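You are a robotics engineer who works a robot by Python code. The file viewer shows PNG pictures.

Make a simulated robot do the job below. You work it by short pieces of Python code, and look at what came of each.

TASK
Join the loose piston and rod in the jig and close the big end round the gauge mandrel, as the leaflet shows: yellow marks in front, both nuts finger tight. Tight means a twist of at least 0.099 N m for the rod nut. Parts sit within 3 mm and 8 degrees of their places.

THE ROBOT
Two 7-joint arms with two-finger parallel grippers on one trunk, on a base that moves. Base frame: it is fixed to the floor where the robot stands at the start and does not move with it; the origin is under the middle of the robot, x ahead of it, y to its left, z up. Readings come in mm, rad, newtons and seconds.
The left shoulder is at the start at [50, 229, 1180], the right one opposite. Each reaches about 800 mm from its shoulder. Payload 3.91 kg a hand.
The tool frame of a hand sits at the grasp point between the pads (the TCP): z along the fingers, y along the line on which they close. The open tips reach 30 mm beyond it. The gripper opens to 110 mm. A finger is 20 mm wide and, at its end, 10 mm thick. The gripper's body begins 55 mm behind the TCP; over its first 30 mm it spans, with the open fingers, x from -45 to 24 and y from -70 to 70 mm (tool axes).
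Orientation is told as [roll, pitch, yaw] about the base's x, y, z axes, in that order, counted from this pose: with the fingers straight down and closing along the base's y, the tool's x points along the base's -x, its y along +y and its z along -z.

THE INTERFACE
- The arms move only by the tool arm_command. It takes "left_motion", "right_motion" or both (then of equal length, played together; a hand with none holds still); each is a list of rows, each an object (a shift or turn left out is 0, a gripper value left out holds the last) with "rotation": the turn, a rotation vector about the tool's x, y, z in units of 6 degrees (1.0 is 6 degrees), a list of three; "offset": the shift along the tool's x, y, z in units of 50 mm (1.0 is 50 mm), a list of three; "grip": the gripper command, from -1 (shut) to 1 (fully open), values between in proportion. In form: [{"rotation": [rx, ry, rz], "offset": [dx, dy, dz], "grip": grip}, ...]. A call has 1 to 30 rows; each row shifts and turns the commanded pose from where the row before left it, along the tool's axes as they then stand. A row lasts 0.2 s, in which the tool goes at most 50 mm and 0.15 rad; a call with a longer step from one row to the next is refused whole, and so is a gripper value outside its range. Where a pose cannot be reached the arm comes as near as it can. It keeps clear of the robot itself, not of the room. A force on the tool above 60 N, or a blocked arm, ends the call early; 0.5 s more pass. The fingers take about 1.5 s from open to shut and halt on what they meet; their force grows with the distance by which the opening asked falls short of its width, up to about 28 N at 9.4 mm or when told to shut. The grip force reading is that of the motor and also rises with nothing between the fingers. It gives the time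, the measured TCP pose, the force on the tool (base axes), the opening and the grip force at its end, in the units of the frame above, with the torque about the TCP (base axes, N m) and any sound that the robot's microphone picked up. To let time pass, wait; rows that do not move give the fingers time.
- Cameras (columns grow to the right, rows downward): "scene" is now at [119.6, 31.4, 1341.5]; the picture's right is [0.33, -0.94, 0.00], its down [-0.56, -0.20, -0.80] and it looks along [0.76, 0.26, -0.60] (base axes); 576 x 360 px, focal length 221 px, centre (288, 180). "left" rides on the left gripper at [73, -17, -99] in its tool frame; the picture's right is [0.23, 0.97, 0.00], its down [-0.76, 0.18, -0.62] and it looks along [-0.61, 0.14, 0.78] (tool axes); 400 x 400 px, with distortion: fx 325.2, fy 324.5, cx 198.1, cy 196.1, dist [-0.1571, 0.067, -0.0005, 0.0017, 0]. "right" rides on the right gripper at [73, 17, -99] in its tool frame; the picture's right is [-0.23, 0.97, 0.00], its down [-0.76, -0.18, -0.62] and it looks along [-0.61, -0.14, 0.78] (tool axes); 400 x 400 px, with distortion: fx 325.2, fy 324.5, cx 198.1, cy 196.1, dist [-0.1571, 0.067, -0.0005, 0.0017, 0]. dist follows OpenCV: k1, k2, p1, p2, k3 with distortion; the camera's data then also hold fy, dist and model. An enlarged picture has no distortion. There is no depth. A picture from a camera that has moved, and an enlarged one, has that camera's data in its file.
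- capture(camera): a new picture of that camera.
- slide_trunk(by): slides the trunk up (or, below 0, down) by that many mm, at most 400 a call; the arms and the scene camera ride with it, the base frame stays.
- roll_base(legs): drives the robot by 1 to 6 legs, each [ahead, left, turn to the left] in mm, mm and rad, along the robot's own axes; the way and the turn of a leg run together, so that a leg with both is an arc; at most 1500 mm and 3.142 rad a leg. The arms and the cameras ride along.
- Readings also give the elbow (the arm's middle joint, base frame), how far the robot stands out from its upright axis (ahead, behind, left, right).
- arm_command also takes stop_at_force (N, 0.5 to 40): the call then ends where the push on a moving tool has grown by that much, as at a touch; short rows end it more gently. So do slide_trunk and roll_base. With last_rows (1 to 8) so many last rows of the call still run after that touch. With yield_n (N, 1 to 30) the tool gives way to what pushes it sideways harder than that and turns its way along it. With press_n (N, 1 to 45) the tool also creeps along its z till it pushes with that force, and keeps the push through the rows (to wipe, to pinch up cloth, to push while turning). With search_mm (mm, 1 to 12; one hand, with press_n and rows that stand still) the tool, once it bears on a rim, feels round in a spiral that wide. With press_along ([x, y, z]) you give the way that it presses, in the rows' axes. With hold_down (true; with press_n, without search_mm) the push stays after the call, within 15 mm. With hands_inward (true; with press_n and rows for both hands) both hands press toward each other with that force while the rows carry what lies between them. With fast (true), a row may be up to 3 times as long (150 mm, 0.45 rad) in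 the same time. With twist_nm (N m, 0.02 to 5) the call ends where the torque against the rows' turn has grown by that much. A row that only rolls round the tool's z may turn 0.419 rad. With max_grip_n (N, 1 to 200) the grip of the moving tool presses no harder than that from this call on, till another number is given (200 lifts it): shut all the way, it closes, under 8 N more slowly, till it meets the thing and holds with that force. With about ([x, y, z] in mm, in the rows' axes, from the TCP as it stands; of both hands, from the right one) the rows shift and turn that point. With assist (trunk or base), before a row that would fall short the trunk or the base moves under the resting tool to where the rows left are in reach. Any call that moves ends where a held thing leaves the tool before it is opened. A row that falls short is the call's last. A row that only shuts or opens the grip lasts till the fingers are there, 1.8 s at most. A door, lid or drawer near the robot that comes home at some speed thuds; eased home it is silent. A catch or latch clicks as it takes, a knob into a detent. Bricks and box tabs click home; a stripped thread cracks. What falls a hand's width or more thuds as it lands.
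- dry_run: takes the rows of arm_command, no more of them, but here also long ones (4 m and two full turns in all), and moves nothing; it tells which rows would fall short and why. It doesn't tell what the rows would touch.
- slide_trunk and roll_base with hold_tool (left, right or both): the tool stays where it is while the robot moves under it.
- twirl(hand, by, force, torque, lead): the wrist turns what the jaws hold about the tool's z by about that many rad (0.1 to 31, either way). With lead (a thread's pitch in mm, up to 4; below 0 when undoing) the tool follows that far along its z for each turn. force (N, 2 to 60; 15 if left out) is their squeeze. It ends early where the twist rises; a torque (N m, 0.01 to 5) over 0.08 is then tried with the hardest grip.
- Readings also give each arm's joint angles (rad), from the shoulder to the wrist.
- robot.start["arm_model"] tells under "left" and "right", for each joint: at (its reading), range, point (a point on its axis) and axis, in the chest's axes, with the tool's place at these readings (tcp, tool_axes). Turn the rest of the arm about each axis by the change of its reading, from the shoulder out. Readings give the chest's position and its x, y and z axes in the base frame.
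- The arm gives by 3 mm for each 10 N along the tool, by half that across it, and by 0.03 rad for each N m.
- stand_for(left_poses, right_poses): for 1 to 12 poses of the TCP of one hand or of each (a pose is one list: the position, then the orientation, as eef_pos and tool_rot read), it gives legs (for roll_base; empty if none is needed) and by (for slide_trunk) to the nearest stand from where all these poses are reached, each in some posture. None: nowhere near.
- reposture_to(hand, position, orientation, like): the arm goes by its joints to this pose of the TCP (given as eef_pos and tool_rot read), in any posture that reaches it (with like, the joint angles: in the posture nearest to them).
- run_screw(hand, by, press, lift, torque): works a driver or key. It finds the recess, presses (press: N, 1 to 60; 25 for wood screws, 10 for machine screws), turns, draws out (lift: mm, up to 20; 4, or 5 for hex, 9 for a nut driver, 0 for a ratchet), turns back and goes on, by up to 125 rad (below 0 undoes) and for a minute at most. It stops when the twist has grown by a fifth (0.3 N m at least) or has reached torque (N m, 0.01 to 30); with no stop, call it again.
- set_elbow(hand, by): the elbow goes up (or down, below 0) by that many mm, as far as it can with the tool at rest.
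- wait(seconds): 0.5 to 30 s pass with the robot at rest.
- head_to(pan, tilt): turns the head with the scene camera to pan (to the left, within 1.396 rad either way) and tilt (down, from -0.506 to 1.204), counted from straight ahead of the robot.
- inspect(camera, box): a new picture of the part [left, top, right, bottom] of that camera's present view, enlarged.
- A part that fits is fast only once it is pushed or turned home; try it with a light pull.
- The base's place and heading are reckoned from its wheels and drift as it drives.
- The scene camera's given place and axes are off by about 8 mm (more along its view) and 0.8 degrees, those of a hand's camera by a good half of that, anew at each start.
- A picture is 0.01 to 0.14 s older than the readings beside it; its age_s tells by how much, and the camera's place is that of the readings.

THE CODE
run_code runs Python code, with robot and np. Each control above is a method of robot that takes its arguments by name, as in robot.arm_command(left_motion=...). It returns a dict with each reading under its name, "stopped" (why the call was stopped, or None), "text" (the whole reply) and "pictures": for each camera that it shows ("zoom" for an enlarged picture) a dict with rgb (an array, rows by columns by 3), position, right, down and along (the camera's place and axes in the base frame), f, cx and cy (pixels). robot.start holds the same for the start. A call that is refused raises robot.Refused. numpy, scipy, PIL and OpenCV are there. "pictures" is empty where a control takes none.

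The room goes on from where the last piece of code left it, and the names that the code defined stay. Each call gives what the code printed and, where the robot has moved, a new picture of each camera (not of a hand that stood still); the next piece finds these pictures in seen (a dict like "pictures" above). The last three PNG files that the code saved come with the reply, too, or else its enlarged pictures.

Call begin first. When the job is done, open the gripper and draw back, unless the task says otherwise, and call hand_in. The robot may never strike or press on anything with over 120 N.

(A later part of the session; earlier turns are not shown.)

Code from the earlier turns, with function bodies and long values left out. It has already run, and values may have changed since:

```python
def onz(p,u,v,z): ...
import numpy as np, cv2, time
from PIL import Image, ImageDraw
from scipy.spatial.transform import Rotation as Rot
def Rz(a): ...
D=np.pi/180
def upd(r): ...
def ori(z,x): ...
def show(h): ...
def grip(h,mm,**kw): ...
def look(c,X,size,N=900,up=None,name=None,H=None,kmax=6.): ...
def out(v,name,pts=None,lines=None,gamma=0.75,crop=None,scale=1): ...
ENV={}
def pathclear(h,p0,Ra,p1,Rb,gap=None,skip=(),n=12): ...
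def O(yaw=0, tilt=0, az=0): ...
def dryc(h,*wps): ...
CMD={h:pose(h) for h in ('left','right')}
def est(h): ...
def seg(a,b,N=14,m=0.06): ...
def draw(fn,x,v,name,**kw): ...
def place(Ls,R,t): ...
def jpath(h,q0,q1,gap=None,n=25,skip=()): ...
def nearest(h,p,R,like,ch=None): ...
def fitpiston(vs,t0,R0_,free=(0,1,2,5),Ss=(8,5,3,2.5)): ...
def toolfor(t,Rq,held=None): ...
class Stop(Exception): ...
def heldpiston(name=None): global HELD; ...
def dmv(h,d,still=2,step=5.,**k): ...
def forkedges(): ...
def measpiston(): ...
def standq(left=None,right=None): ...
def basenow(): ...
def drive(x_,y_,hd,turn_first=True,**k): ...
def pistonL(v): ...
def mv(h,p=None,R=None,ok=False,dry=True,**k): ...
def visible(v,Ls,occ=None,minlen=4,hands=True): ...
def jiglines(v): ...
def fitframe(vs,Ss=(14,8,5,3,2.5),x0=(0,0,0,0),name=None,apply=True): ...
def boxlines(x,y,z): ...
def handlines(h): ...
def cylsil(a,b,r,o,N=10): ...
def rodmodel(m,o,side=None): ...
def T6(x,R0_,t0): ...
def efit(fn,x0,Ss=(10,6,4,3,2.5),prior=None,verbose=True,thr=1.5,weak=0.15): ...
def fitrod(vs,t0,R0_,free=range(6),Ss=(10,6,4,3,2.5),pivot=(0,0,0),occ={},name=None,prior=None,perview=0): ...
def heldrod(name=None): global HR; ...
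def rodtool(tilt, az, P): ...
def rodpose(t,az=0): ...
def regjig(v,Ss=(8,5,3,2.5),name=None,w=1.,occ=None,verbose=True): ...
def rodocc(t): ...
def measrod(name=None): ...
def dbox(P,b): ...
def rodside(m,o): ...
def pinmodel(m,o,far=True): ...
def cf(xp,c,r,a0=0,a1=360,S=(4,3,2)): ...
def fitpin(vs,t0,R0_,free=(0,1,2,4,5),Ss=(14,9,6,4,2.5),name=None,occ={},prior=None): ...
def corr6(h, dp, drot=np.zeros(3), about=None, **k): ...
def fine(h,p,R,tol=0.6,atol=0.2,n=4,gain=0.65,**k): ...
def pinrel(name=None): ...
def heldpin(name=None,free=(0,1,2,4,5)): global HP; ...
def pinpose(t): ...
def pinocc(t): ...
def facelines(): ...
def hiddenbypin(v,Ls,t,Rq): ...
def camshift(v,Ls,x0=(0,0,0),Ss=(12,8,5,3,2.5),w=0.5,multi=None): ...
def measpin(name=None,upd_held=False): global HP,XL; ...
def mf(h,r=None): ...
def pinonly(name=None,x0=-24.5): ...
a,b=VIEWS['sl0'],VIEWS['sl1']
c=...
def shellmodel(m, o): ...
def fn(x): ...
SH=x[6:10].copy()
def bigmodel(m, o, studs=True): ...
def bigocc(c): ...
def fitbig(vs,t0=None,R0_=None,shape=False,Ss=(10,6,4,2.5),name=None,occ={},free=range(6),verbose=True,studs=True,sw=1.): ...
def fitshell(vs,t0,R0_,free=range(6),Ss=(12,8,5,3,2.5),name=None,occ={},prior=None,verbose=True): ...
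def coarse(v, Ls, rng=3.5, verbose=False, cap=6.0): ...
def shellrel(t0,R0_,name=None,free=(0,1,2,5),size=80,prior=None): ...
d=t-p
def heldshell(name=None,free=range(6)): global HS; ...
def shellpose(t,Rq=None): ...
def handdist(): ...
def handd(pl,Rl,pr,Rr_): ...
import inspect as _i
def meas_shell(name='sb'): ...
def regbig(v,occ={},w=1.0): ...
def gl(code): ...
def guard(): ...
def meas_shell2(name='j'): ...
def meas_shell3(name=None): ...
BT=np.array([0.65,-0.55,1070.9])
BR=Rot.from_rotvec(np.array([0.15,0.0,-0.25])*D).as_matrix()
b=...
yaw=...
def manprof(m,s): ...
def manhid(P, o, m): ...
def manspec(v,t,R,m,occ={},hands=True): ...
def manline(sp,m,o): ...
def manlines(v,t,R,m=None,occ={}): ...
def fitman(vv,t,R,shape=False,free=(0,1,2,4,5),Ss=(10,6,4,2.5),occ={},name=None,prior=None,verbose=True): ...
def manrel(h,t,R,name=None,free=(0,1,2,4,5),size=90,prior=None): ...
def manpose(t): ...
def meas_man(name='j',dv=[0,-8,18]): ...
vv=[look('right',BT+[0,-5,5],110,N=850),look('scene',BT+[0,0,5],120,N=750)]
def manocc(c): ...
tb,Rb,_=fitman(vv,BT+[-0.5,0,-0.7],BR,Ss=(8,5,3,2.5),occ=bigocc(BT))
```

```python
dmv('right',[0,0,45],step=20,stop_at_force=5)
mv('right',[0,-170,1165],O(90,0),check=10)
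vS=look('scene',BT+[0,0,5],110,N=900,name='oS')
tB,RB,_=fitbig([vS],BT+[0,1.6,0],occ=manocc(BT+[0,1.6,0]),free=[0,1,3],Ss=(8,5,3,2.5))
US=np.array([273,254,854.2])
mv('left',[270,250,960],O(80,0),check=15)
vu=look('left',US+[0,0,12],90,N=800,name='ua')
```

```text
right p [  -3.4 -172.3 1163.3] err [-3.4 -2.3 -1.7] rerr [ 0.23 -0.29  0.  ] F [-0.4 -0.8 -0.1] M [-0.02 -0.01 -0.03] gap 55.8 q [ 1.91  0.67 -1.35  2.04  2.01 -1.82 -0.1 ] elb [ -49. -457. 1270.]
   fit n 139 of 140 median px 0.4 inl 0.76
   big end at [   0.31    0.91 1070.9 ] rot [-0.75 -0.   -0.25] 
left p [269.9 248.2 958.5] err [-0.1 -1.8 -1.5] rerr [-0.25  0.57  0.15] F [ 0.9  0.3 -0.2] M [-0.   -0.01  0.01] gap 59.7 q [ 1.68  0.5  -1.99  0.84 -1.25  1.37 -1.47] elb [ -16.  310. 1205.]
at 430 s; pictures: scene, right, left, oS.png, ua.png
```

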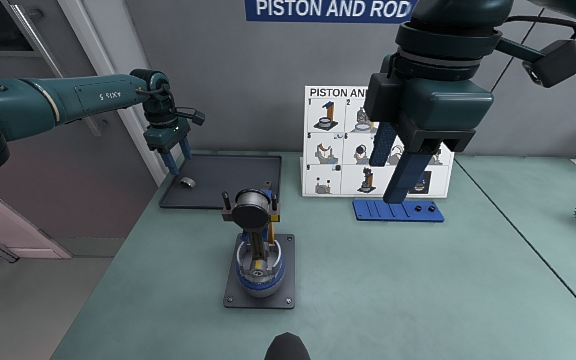

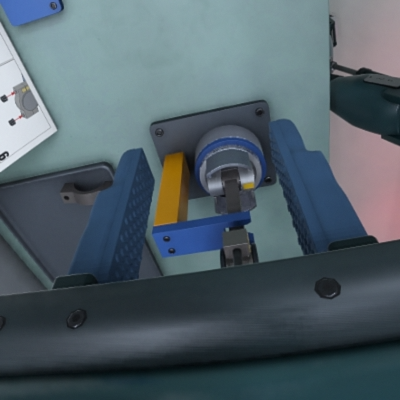

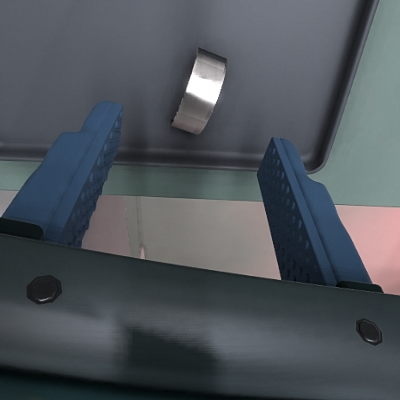

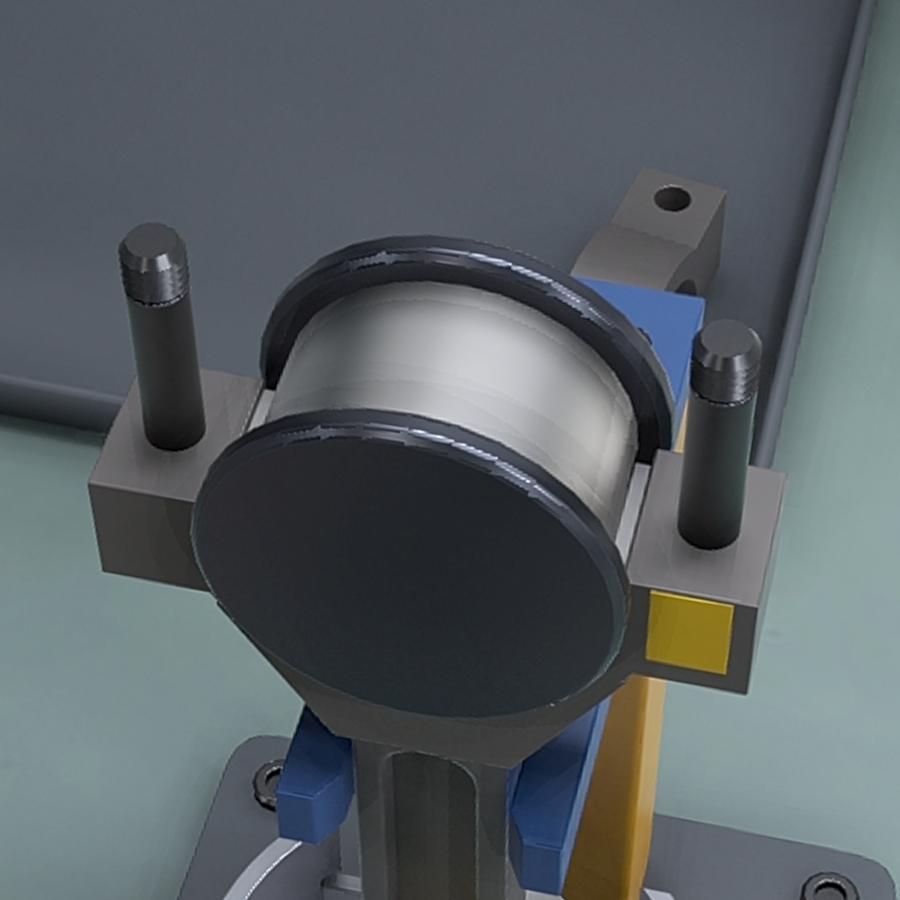

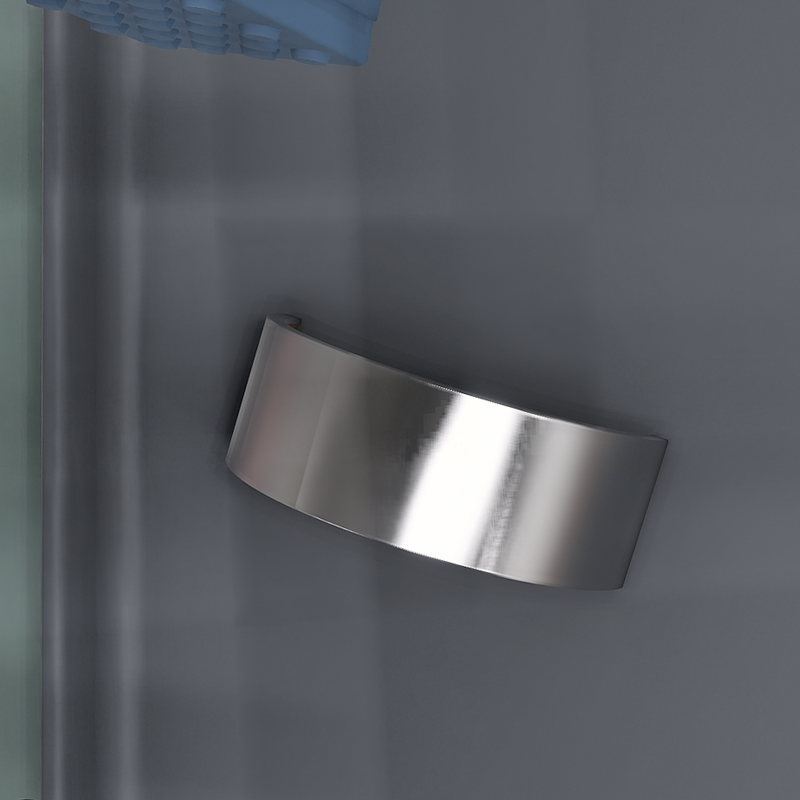

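```python
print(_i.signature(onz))
a=onz(vu,(447,390),879); b=onz(vu,(417,552),879); c=onz(vu,(668,438),854.2); d=onz(vu,(622,588),854.2)
print(a,b,c,d,np.linalg.norm(a-b),np.linalg.norm(c-d))
def ushmodel(o,sil=True):
    # arch up; origin at the circle's centre; o = camera in the shell's frame
    ro,ri,hw,dz=SH; E=[]; a=np.radians(np.arange(2,178.1,2.))
    def arc(x,r): return np.c_[np.full(len(a),x),r*np.cos(a),r*np.sin(a)]
    for s in(1,-1):
        P=arc(s*hw,ro); n=P.copy(); n[:,0]=0; fo=((o-P)*n).sum(1)/ro/np.linalg.norm(o)>0.05
        side=s*(o[0]-s*hw)>8
        on=fo|side; idx=np.where(on)[0]
        if len(idx)>4: E.append(P[idx[0]:idx[-1]+1])
        if s*(o[0]-s*hw)>35: E.append(arc(s*hw,ri)[3:-3])
        if s*o[1]>ro+10: E.append(seg([-hw,s*ro,dz],[hw,s*ro,dz],12,.1))
    if sil:
        for L in cylsil([-hw+1,0,0],[hw-1,0,0],ro,o,12):
            if L[0,2]>2: E.append(L)
    return E
def ushlines(v,t,R,occ={}): return visible(v,place(ushmodel(R.T@(v['position']-t)),R,t),occ)
def fitush(vv,t,R,free=range(6),Ss=(10,6,4,2.5),occ={},name=None,prior=None,verbose=True):
    free=list(free); t=np.array(t,float); Ls=[ushlines(v,t,R,occ) for v in vv]
    def P(x):
        y=np.zeros(6); y[free]=x; dR=Rot.from_rotvec(y[3:]/100).as_matrix(); return dR,t-dR@t+y[:3]
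    def fn(x):
        dR,dt=P(x); return [(v,L@dR.T+dt) for v,LL in zip(vv,Ls) for L in LL]
    x=efit(fn,np.zeros(len(free)),Ss,prior=prior,verbose=verbose); dR,dt=P(x)
    if name:
        for i,v in enumerate(vv): draw(fn,x,v,name+str(i))
    t2,R2=dR@t+dt,dR@R
    if verbose: print('   upper shell at',t2,'rot',Rot.from_matrix(R2).as_rotvec()/D)
    return t2,R2
ax=(c-d)/np.linalg.norm(c-d); yaw=np.arctan2(ax[1],ax[0]); print(yaw/D)
Ru=Rz(yaw); tu=(c+d)/2+Ru[:,1]*25; tu[2]=854.0
dd=coarse(vu,ushlines(vu,tu,Ru),verbose=True)
tu,Ru=fitush([vu],tu,Ru,free=[0,1,5],name='u')
```

```text
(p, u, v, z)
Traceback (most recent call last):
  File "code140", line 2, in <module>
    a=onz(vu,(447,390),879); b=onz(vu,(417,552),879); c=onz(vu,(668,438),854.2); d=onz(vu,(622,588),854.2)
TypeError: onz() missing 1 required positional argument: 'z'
at 430 s; pictures: none, as the robot has not moved
```

```python
a=onz(vu,447,390,879); b=onz(vu,417,552,879); c=onz(vu,668,438,854.2); d=onz(vu,622,588,854.2)
print(a,b,c,d,np.linalg.norm(a-b),np.linalg.norm(c-d))
def ushmodel(o,sil=True):
    # arch up; origin at the circle's centre; o = camera in the shell's frame
    ro,ri,hw,dz=SH; E=[]; a=np.radians(np.arange(2,178.1,2.))
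    def arc(x,r): return np.c_[np.full(len(a),x),r*np.cos(a),r*np.sin(a)]
    for s in(1,-1):
        P=arc(s*hw,ro); n=P.copy(); n[:,0]=0; fo=((o-P)*n).sum(1)/ro/np.linalg.norm(o)>0.05
        side=s*(o[0]-s*hw)>8
        on=fo|side; idx=np.where(on)[0]
        if len(idx)>4: E.append(P[idx[0]:idx[-1]+1])
        if s*(o[0]-s*hw)>35: E.append(arc(s*hw,ri)[3:-3])
        if s*o[1]>ro+10: E.append(seg([-hw,s*ro,dz],[hw,s*ro,dz],12,.1))
    if sil:
        for L in cylsil([-hw+1,0,0],[hw-1,0,0],ro,o,12):
            if L[0,2]>2: E.append(L)
    return E
def ushlines(v,t,R,occ={}): return visible(v,place(ushmodel(R.T@(v['position']-t)),R,t),occ)
def fitush(vv,t,R,free=range(6),Ss=(10,6,4,2.5),occ={},name=None,prior=None,verbose=True):
    free=list(free); t=np.array(t,float); Ls=[ushlines(v,t,R,occ) for v in vv]
    def P(x):
        y=np.zeros(6); y[free]=x; dR=Rot.from_rotvec(y[3:]/100).as_matrix(); return dR,t-dR@t+y[:3]
    def fn(x):
        dR,dt=P(x); return [(v,L@dR.T+dt) for v,LL in zip(vv,Ls) for L in LL]
    x=efit(fn,np.zeros(len(free)),Ss,prior=prior,verbose=verbose); dR,dt=P(x)
    if name:
        for i,v in enumerate(vv): draw(fn,x,v,name+str(i))
    t2,R2=dR@t+dt,dR@R
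    if verbose: print('   upper shell at',t2,'rot',Rot.from_matrix(R2).as_rotvec()/D)
    return t2,R2
ax=(c-d)/np.linalg.norm(c-d); yaw=np.arctan2(ax[1],ax[0]); print(yaw/D)
Ru=Rz(yaw); tu=(c+d)/2+Ru[:,1]*25; tu[2]=854.0
dd=coarse(vu,ushlines(vu,tu,Ru),verbose=True)
tu,Ru=fitush([vu],tu,Ru,free=[0,1,5],name='u')
```

```text
[273.89 243.73 879.  ] [257.04 247.05 879.  ] [268.65 226.09 854.2 ] [251.5  231.42 854.2 ] 17.177145429333855 17.960632701079582
-17.264898603405687
   coarse [ 0.17 -0.15 -0.06] 2.14 0.69
   fit n 179 of 188 median px 0.41 inl 0.89
   upper shell at [267.68 252.46 854.  ] rot [  0.     0.   -17.59]
at 430 s; pictures: u0.png
```

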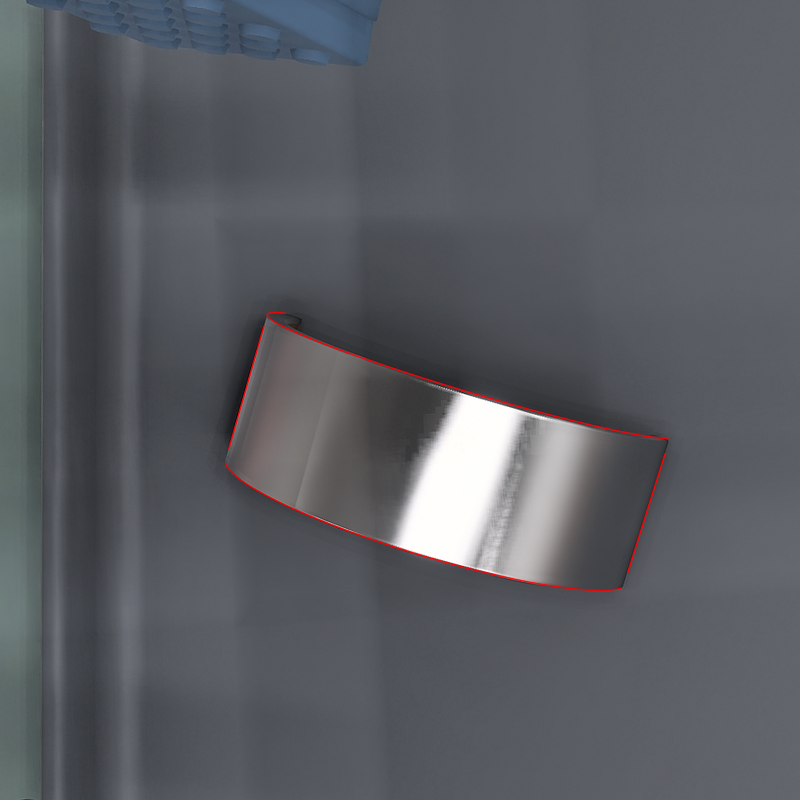

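```python
Rg=O(90-17.6,0); pg=tu+[0,0,25-4+30.5]
dryc('left',(pg+[0,0,20],Rg),(pg,Rg))
grip('left',36)
mv('left',pg+[0,0,15],Rg)
fine('left',pg+[0,0,15],Rg)
def ushrel(h,t,R,name=None,free=(0,1,5),prior=None,size=75):
    v=look(h,t+R[:,2]*14,size,N=750)
    d=coarse(v,ushlines(v,t,R),verbose=True)
    if 2 not in free: d=d-v['along']*d[2]/v['along'][2]
    t,R=fitush([v],t+d,R,free=free,Ss=(6,4,2.5),name=name,prior=prior); p,Rt=v['avg']
    print('   tool at',p,'shell in tool',Rt.T@(t-p),'axis in tool',(Rt.T@R[:,0]).round(3),'up',(Rt.T@R[:,2]).round(3)); return t,R,(Rt.T@(t-p),Rt.T@R)
tu,Ru,HU=ushrel('left',tu,Ru,'u')
```

```text
every row is in reach
left gap 35.7 gf 0.1 F [-0.4 -1.1  0.1]
left p [267.9 249.8 917.9] err [ 0.3 -2.7 -2.6] rerr [-0.2   0.31 -0.16] F [-0.1 -0.2  0.1] M [ 0.    0.05 -0.03] gap 35.7 q [ 1.6   0.5  -1.98  0.83 -1.27  1.3  -1.61] elb [ -17.  312. 1183.]
left fine 4 at [267.46 251.91 919.42] err [-0.22 -0.55 -1.08] rerr [-0.21 -0.24 -0.16] F [-0.4  0.3 -0.1] q [ 1.6   0.51 -1.98  0.84 -1.28  1.3  -1.61]
   coarse [-0.15  0.4   0.18] 2.09 0.64
   fit n 151 of 168 median px 0.47 inl 0.68
   upper shell at [267.56 252.91 854.  ] rot [  0.     0.   -17.66]
   tool at [267.46 251.91 919.42] shell in tool [-1.13  0.54 65.42] axis in tool [-0.   -1.    0.01] up [ 0.   -0.01 -1.  ]
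at 435 s; pictures: scene, left, u0.png
```

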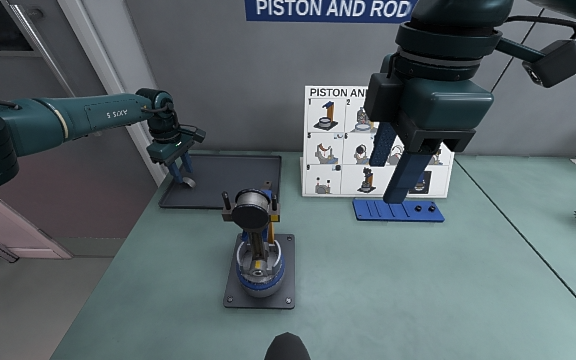

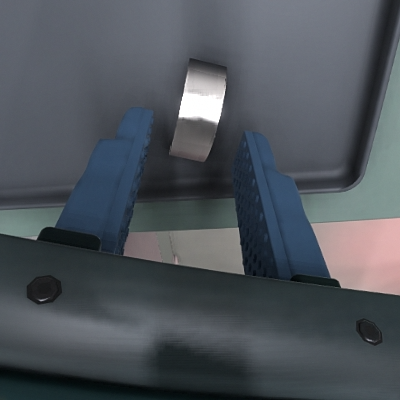

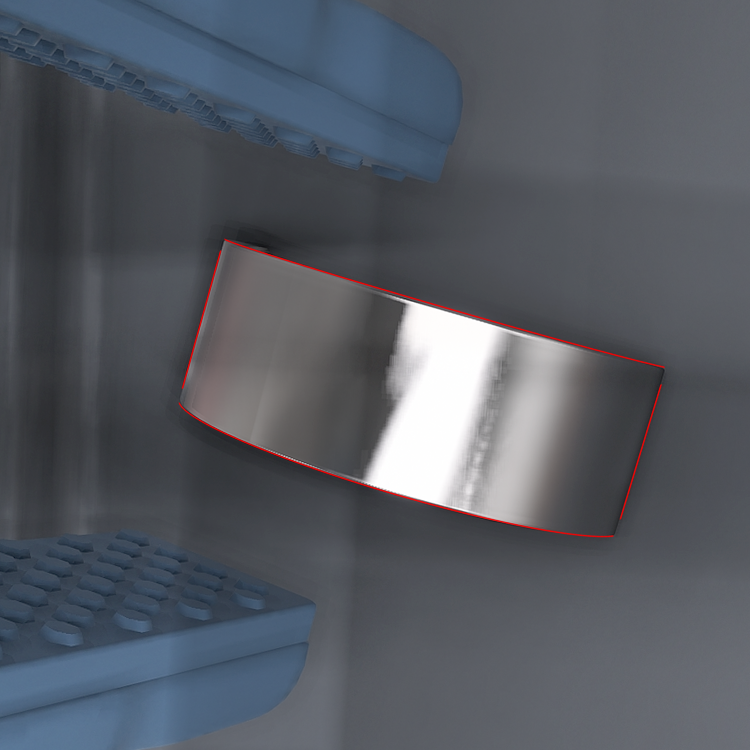

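```python
p,R=est('left')
dmv('left',R@np.array([-0.6,0.3,0])+[0,0,-14],step=4,stop_at_force=3)
tu,Ru,HU=ushrel('left',tu,Ru,'u')
vS=look('scene',tu+[0,0,20],110,N=700,name='oS')
```

```text
coarse [0.34 0.35 0.2 ] 2.17 0.6
   fit n 155 of 166 median px 0.39 inl 0.79
   upper shell at [267.89 253.37 854.  ] rot [  0.     0.   -17.76]
   tool at [267.38 254.02 905.28] shell in tool [ 0.37 -0.38 51.29] axis in tool [ 0.   -1.    0.01] up [ 0.   -0.01 -1.  ]
at 436 s; pictures: scene, left, u0.png, oS.png
```

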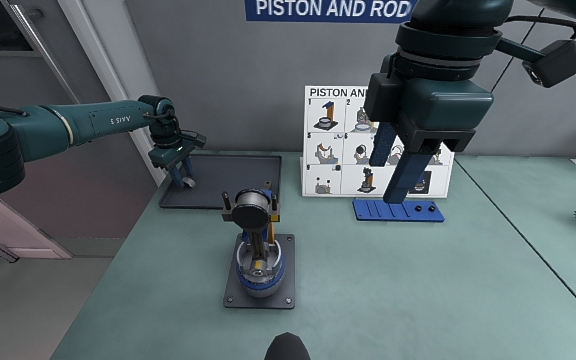

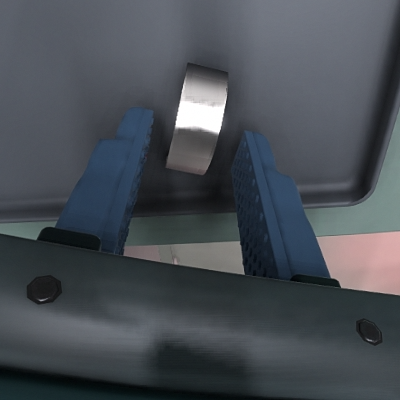

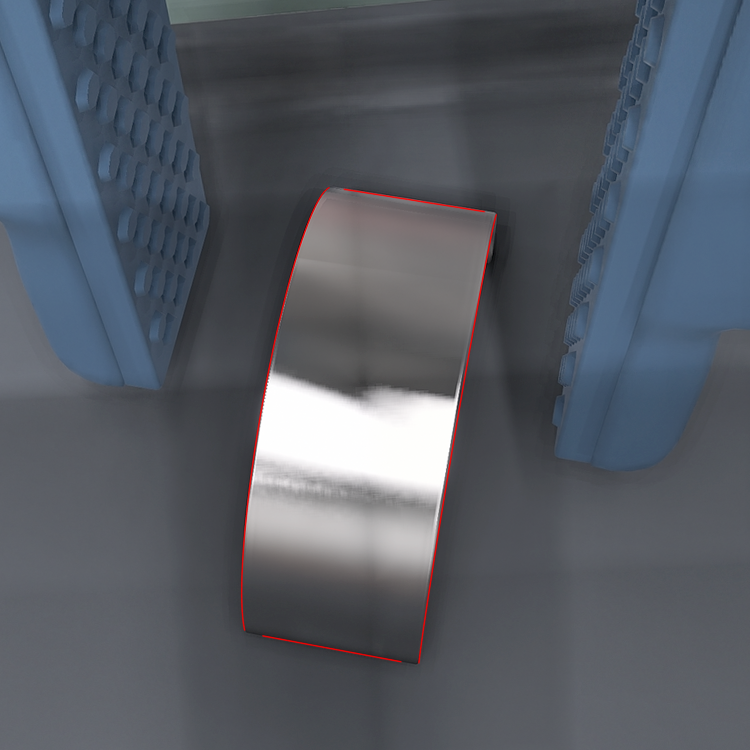

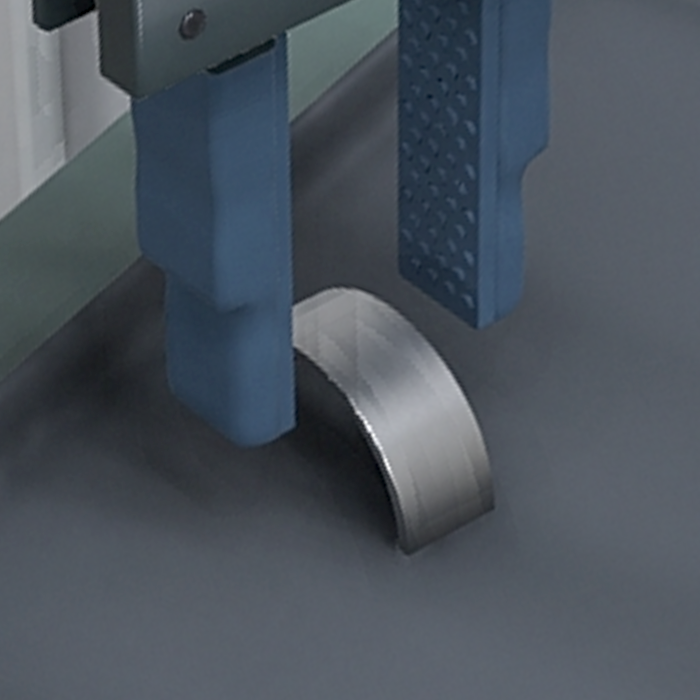

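```python
grip('left',23,max_grip_n=12)
grip('left',0,max_grip_n=12)
upd(robot.wait(seconds=0.6)); show('left')
t_,R_,HU=ushrel('left',tu,Ru,None)
dmv('left',[0,0,8],step=2)
upd(robot.wait(seconds=1.5)); show('left')
p,R=est('left')
t_,R_,HU2=ushrel('left',p+R@HU[0],R@HU[1],'u',free=range(6),prior=lambda x:[x[2]*2,x[3]*0.5,x[4]*0.5])
vS=look('scene',tu+[0,0,25],110,N=700,name='oS')
```

```text
left gap 22.7 gf 0.1 F [0.6 1.  0.1]
left gap 17.6 gf 10.7 F [ 0.5 -0.4  0.3]
left p [267.8 253.4 906. ] z [ 0.01  0.01 -1.  ] x [-0.3  -0.95 -0.01] F [ 0.2 -1.   0.1] M [-0.01  0.02 -0.01] gap 17.6 gf 11.0 q [ 1.58  0.5  -1.98  0.82 -1.29  1.28 -1.6 ] elb [ -16.  310. 1174.]
   coarse [-0.74 -0.03 -0.07] 1.87 0.75
   fit n 110 of 126 median px 0.38 inl 0.82
   upper shell at [266.95 253.38 854.  ] rot [  0.     0.   -16.83]
   tool at [266.54 253.31 905.29] shell in tool [ 0.12 -0.16 51.29] axis in tool [-0.01 -1.    0.  ] up [-0.01 -0.   -1.  ]
left p [266.7 254.8 912.7] z [ 0.01  0.01 -1.  ] x [-0.3  -0.95 -0.01] F [-0.   0.3 -0.8] M [-0.01  0.01  0.04] gap 17.6 gf 10.9 q [ 1.59  0.51 -1.98  0.83 -1.29  1.29 -1.6 ] elb [ -21.  310. 1179.]
   coarse [ 0. -0. -0.] 1.96 0.72
   fit n 118 of 126 median px 0.31 inl 0.75
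   upper shell at [267.29 254.23 861.12] rot [  1.35  -0.66 -17.  ]
   tool at [266.74 253.85 912.92] shell in tool [-0.24 -0.2  51.8 ] axis in tool [-0. -1. -0.] up [ 0.02  0.   -1.  ]
at 442 s; pictures: scene, left, u0.png, oS.png
```

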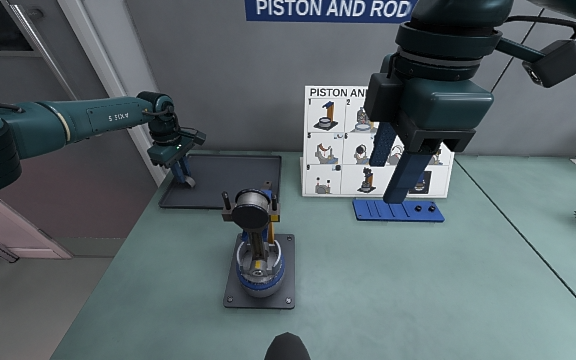

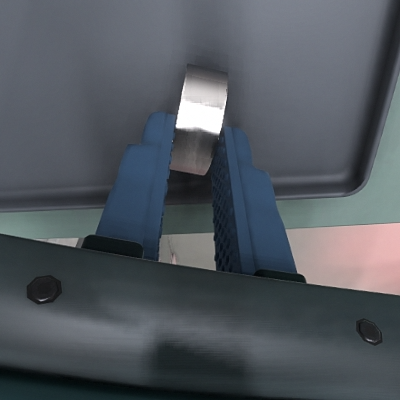

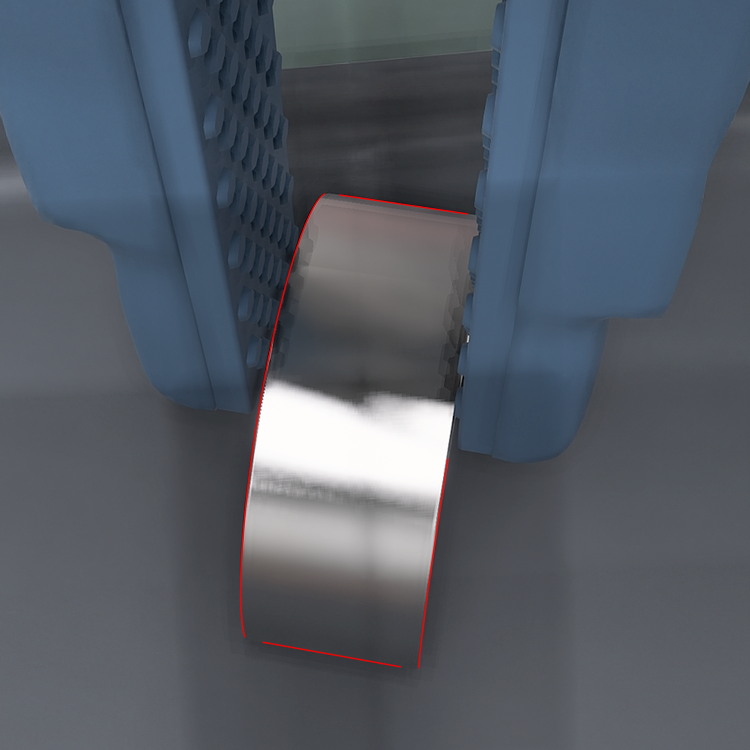

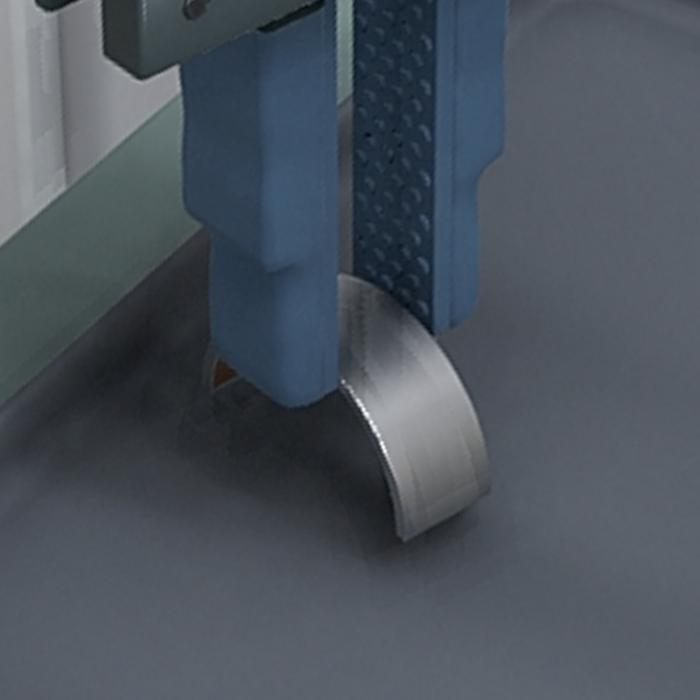

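```python
ROB2=ori([-0.2,1,-0.15],[-1,-0.2,0])
pob=np.array([5,-190,1135.])
dryc('right',([0,-215,1150],ori([-0.1,0.7,-0.7],[-1,0,0])),(pob,ROB2))
print(pathclear('right',*CMD['right'],np.array([0,-215,1150.]),ori([-0.1,0.7,-0.7],[-1,0,0])))
mv('right',[0,-215,1150],ori([-0.1,0.7,-0.7],[-1,0,0]),check=15)
mv('right',pob,ROB2,check=15)
grip('right',80)
dmv('left',[-10,-10,12],step=8)
p,R=est('left')
t_,R_,HU3=ushrel('left',p+R@HU2[0],R@HU2[1],None,free=range(6),prior=lambda x:[x[2]*2,x[3]*0.5,x[4]*0.5])
vR=look('right',BT+[0,0,15],110,N=800,name='oR')
```

```text
every row is in reach
(117.1, 'f+', 'big')
right p [  -0.8 -216.4 1150.6] err [-0.8 -1.4  0.6] rerr [-0.04 -0.13  0.15] F [-0.4 -0.7 -0.1] M [ 0.    0.01 -0.03] gap 55.8 q [ 1.71  1.24 -1.38  2.13  2.34 -1.25  0.86] elb [-174. -571. 1206.]
right p [   3.  -191.  1135.8] err [-2.  -1.   0.8] rerr [ 0.2  -0.37 -0.03] F [-0.   0.   0.2] M [-0.02 -0.03 -0.04] gap 55.8 q [ 1.28  1.28 -1.32  2.07  2.88 -0.99  0.1 ] elb [-187. -577. 1159.]
right gap 80.0 gf 0.1 F [-0.1 -0.1  0.3]
   coarse [ 0. -0. -0.] 1.95 0.66
   fit n 116 of 128 median px 0.41 inl 0.69
   upper shell at [258.25 243.91 872.96] rot [  2.76  -0.91 -17.08]
   tool at [257.69 243.23 925.18] shell in tool [-0.52 -0.16 52.23] axis in tool [-0.   -1.   -0.01] up [ 0.04  0.01 -1.  ]
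at 449 s; pictures: scene, right, left, oR.png
```

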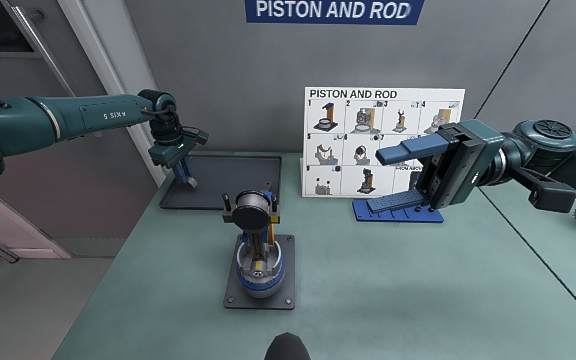

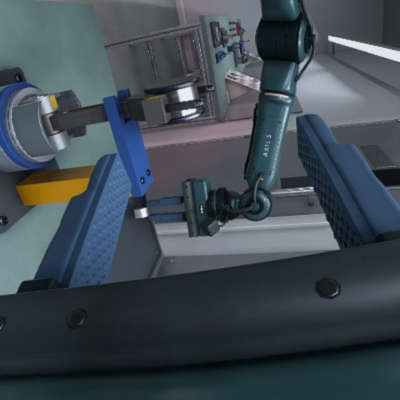

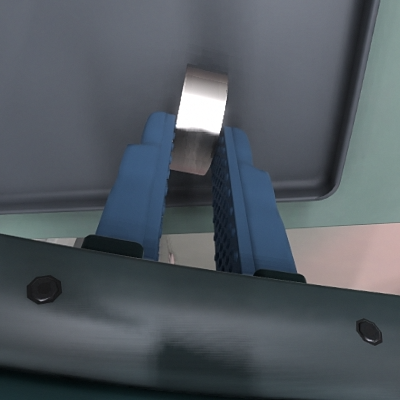

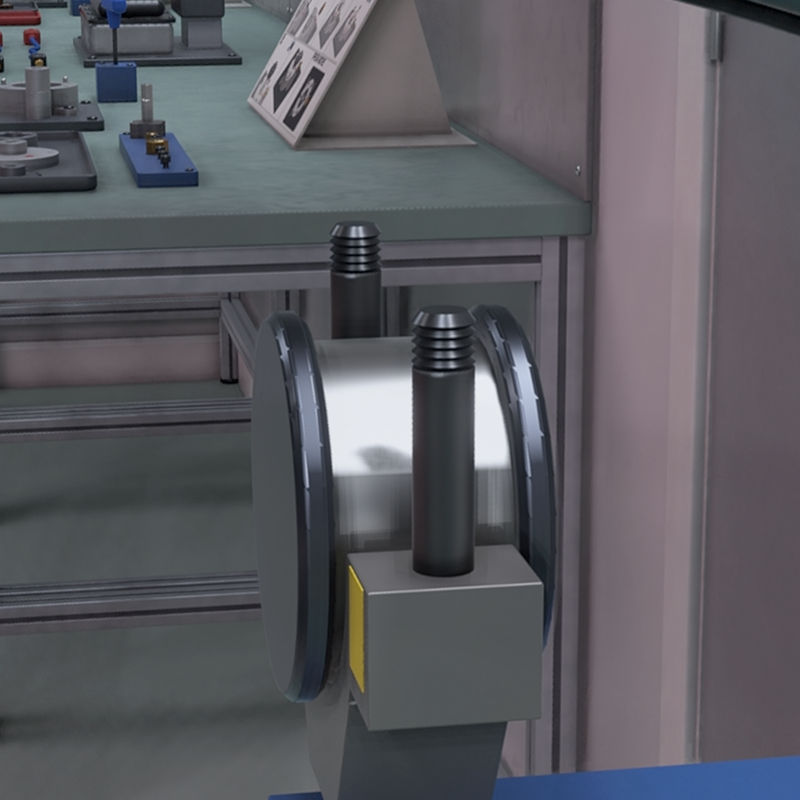

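```python
def rawz(h,box): return robot.inspect(camera=h,box=box)['pictures']['zoom']['rgb'].astype(float)
box=[140,55,265,180]
A=rawz('left',box)
upd(robot.wait(seconds=6))
B=rawz('left',box)
print(A.shape)
Image.fromarray(np.hstack([A,B,np.clip(abs(A-B)*4,0,255)]).astype(np.uint8)).save('cmp.png')
t_,R_,HU4=ushrel('left',p+R@HU2[0],R@HU2[1],None,free=range(6),prior=lambda x:[x[2]*2,x[3]*0.5,x[4]*0.5])
t_,R_,HU4=ushrel('left',p+R@HU[0],R@HU[1],None,free=(0,1,5))
```

```text
(400, 400, 3)
   coarse [-0.01 -0.13 -0.07] 1.94 0.65
   fit n 116 of 128 median px 0.36 inl 0.78
   upper shell at [258.27 243.85 872.87] rot [  3.    -0.91 -17.12]
   tool at [257.71 243.11 925.18] shell in tool [-0.57 -0.13 52.31] axis in tool [-0.   -1.   -0.01] up [ 0.05  0.   -1.  ]
   coarse [-0.01 -0.13 -0.07] 1.97 0.66
   fit n 105 of 126 median px 0.27 inl 0.86
   upper shell at [258.14 243.18 873.89] rot [ -0.02   0.03 -16.93]
   tool at [257.71 243.11 925.18] shell in tool [ 0.09 -0.21 51.29] axis in tool [-0.01 -1.    0.  ] up [-0.01 -0.   -1.  ]
at 455 s; pictures: scene, cmp.png
```

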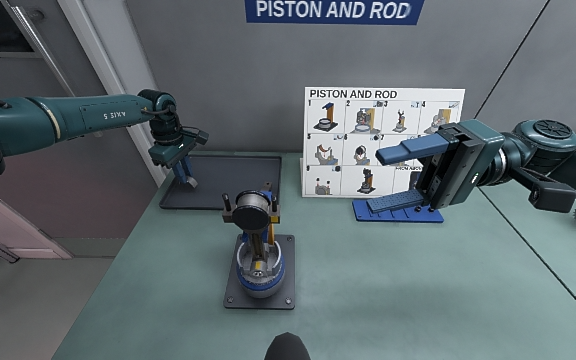

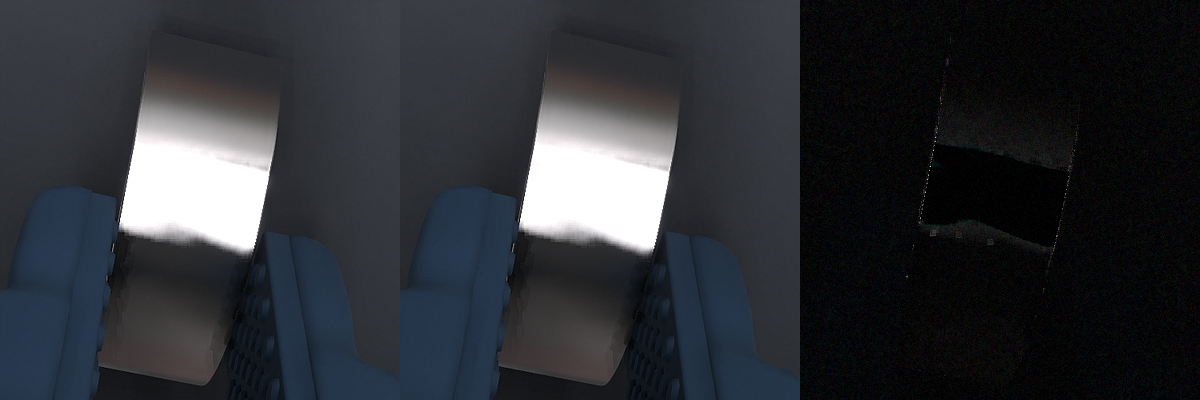

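```python
ENV.pop('shellU',None); ENV['big']=([-18,-43,1028],[18,43,1106])
HU=(np.array([0.1,-0.2,51.3]),O(90,0).T@np.eye(3))
BT=np.array([0.6,1.05,1070.9]); BR=Rot.from_rotvec(np.array([-0.5,0.0,-0.25])*D).as_matrix()
def ushpose(t): return toolfor(t,BR,HU)
p,R=ushpose(BT+[0,0,6]); print(p,handd(p,R,*CMD['right']))
mv('left',[235,225,970],O(78,0),step=20)
mv('left',[130,150,1140],O(90,0),step=25,check=20)
p,R=ushpose(BT+[0,0,55]); mv('left',p+[30,50,0],R,step=25,check=20)
mv('left',p,R,step=20,check=20)
fine('left',p,R)
mv('left',CMD['left'][0]+[0,0,-27],None,step=8,stop_at_force=3)
def meas_ush(name='j',free=range(6)):
    p,R=est('left'); ta=p+R@HU[0]; Ra=R@HU[1]
    vv=[look('left',BT+[0,-8,18],115,N=800),look('right',BT+[0,0,20],110,N=800),look('scene',BT+[0,0,15],130,N=750)]
    occ=dict(manocc(BT)); 
    for v_ in vv: regbig(v_,dict(occ,sh=(ta+[-9,-22,0],ta+[9,22,20])))
    occ2=dict(bigocc(BT)); occ2.update({'fl%d_%d'%(i,s):(BT+[min(s*12.3,s*17),-27*np.cos(a),-27*np.sin(a)],BT+[max(s*12.3,s*17),27*np.cos(a),27*np.sin(a)]) for i,a in enumerate(np.radians([10,25,45,65,80])) for s in(1,-1)})
    tb,Rb=fitush(vv,ta,Ra,free=free,Ss=(10,6,4,2.5),occ=occ2,name=name)
    print('   pred',ta-BT,'shell rel',tb-BT, Rot.from_matrix(Rb@BR.T).as_rotvec()/D); return tb,Rb,vv
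tb,Rb,vv=meas_ush()
```

```text
[   0.4    1.6 1128.2] 56.0
left p [234.3 227.4 969.9] err [-0.7  2.4 -0.1] rerr [0.35 0.28 0.49] F [-0.5 -0.1 -0.6] M [-0.02  0.01  0.  ] gap 17.6 q [ 1.74  0.61 -1.99  1.14 -1.31  1.35 -1.31] elb [ -35.  339. 1223.]
left p [ 132.3  148.9 1141.1] err [ 2.3 -1.1  1.1] rerr [0.17 0.4  0.4 ] F [-0.1 -0.4 -0.1] M [-0.04  0.02  0.04] gap 17.6 q [ 2.13  0.69 -1.91  1.6  -1.14  1.61 -0.73] elb [ -79.  359. 1313.]
left p [  31.6   49.3 1176.8] err [ 1.2 -2.3 -0.4] rerr [0.21 0.06 0.08] F [-0.5  0.2  0.1] M [-0.05 -0.02 -0.03] gap 17.6 q [ 2.25  0.57 -1.78  1.87 -0.98  1.57 -0.34] elb [ -81.  325. 1352.]
left p [   1.     0.4 1177.5] err [ 0.6 -1.2  0.3] rerr [0.21 0.06 0.08] F [ 0.  -0.3  0.3] M [-0.05 -0.02  0.  ] gap 17.6 q [ 2.28  0.44 -1.73  1.88 -0.92  1.53 -0.21] elb [ -77.  291. 1366.]
left fine 4 at [   0.54    2.21 1177.84] err [0.14 0.61 0.64] rerr [-0.27  0.16  0.12] F [ 0.3  0.6 -0.6] q [ 2.28  0.46 -1.73  1.89 -0.92  1.53 -0.21]
left p [   0.8    3.6 1151.9] err [0.2 1.4 1.1] rerr [ 0.03  0.01 -0.04] F [ 0.2 -0.3 -0.7] M [-0.01  0.02 -0.03] gap 17.6 q [ 2.24  0.46 -1.76  1.94 -0.97  1.48 -0.19] elb [ -72.  297. 1358.]
   reg left [ 0.94 -0.57 -0.49]
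   reg right [ 0.14  0.04 -0.67]
   reg scene [ 0.15 -0.    0.37]
   fit n 439 of 448 median px 0.49 inl 0.72
   upper shell at [   1.9     1.93 1098.41] rot [ 1.28 -0.04  0.13]
   pred [ 0.52  1.01 28.7 ] shell rel [ 1.3   0.88 27.51] [ 1.78 -0.04  0.38]
at 466 s; pictures: scene, left, j0.png, j1.png, j2.png
```

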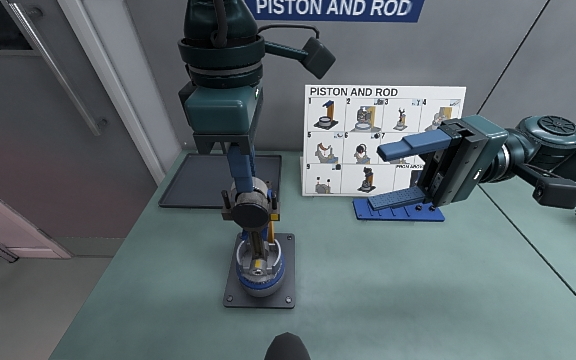

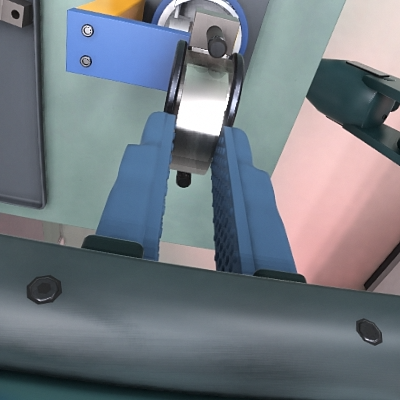

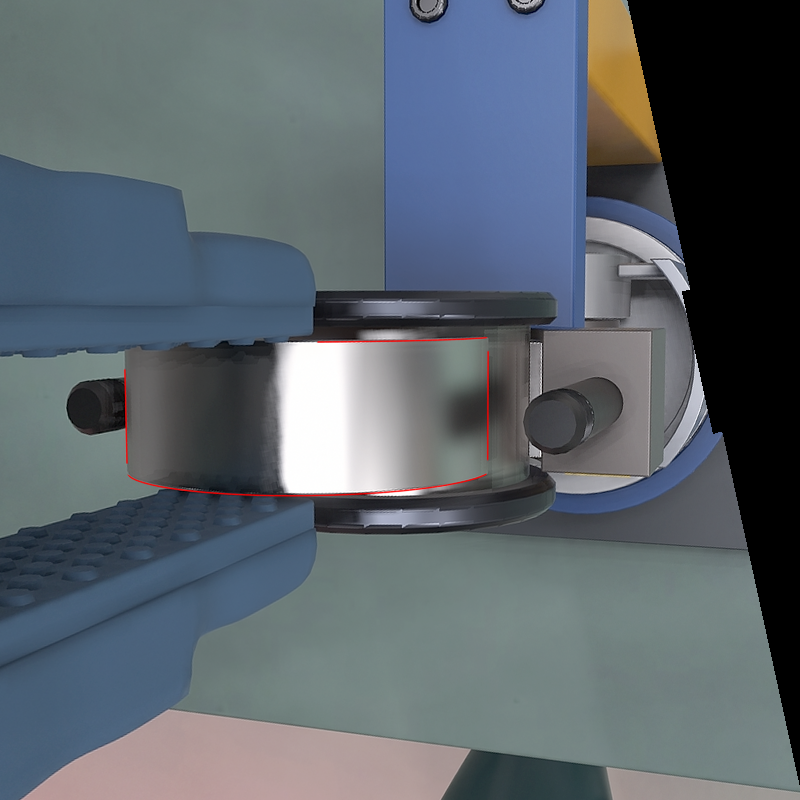

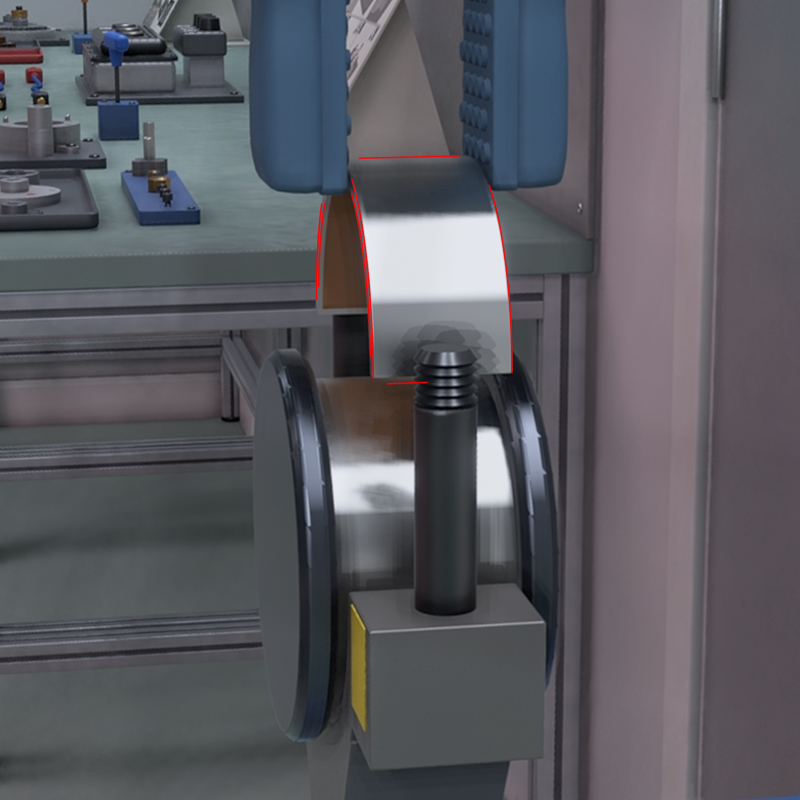

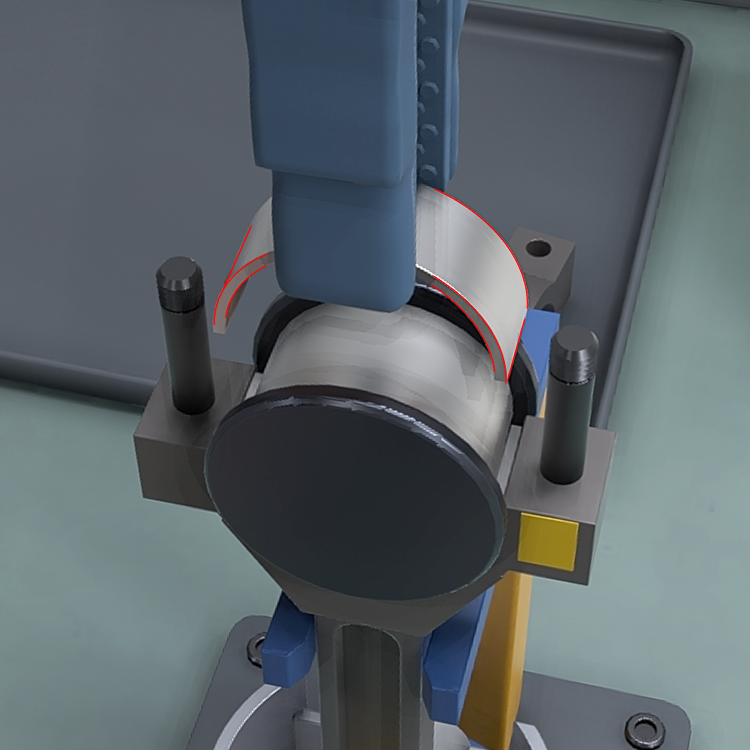

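```python
p,R=est('left'); HU=(R.T@(tb-p)*np.array([1,1,1.]),HU[1]); HU[0][1]=-0.2; print(HU[0])
dmv('left',[-0.8,-0.5,-17],step=3,stop_at_force=2.5)
tb,Rb,vv=meas_ush(free=(0,1,2,5))
```

```text
[ 0.22 -0.2  52.49]
   reg left [ 0.46 -0.91  0.33]
   reg right [ 0.14 -0.1  -0.65]
   reg scene [0.18 0.04 0.18]
   fit n 428 of 440 median px 0.49 inl 0.7
   upper shell at [   1.45    2.47 1081.05] rot [-0.72  0.14  0.2 ]
   pred [ 0.84  1.56 11.19] shell rel [ 0.85  1.42 10.15] [-0.22  0.14  0.45]
at 467 s; pictures: scene, left, j0.png, j1.png, j2.png
```

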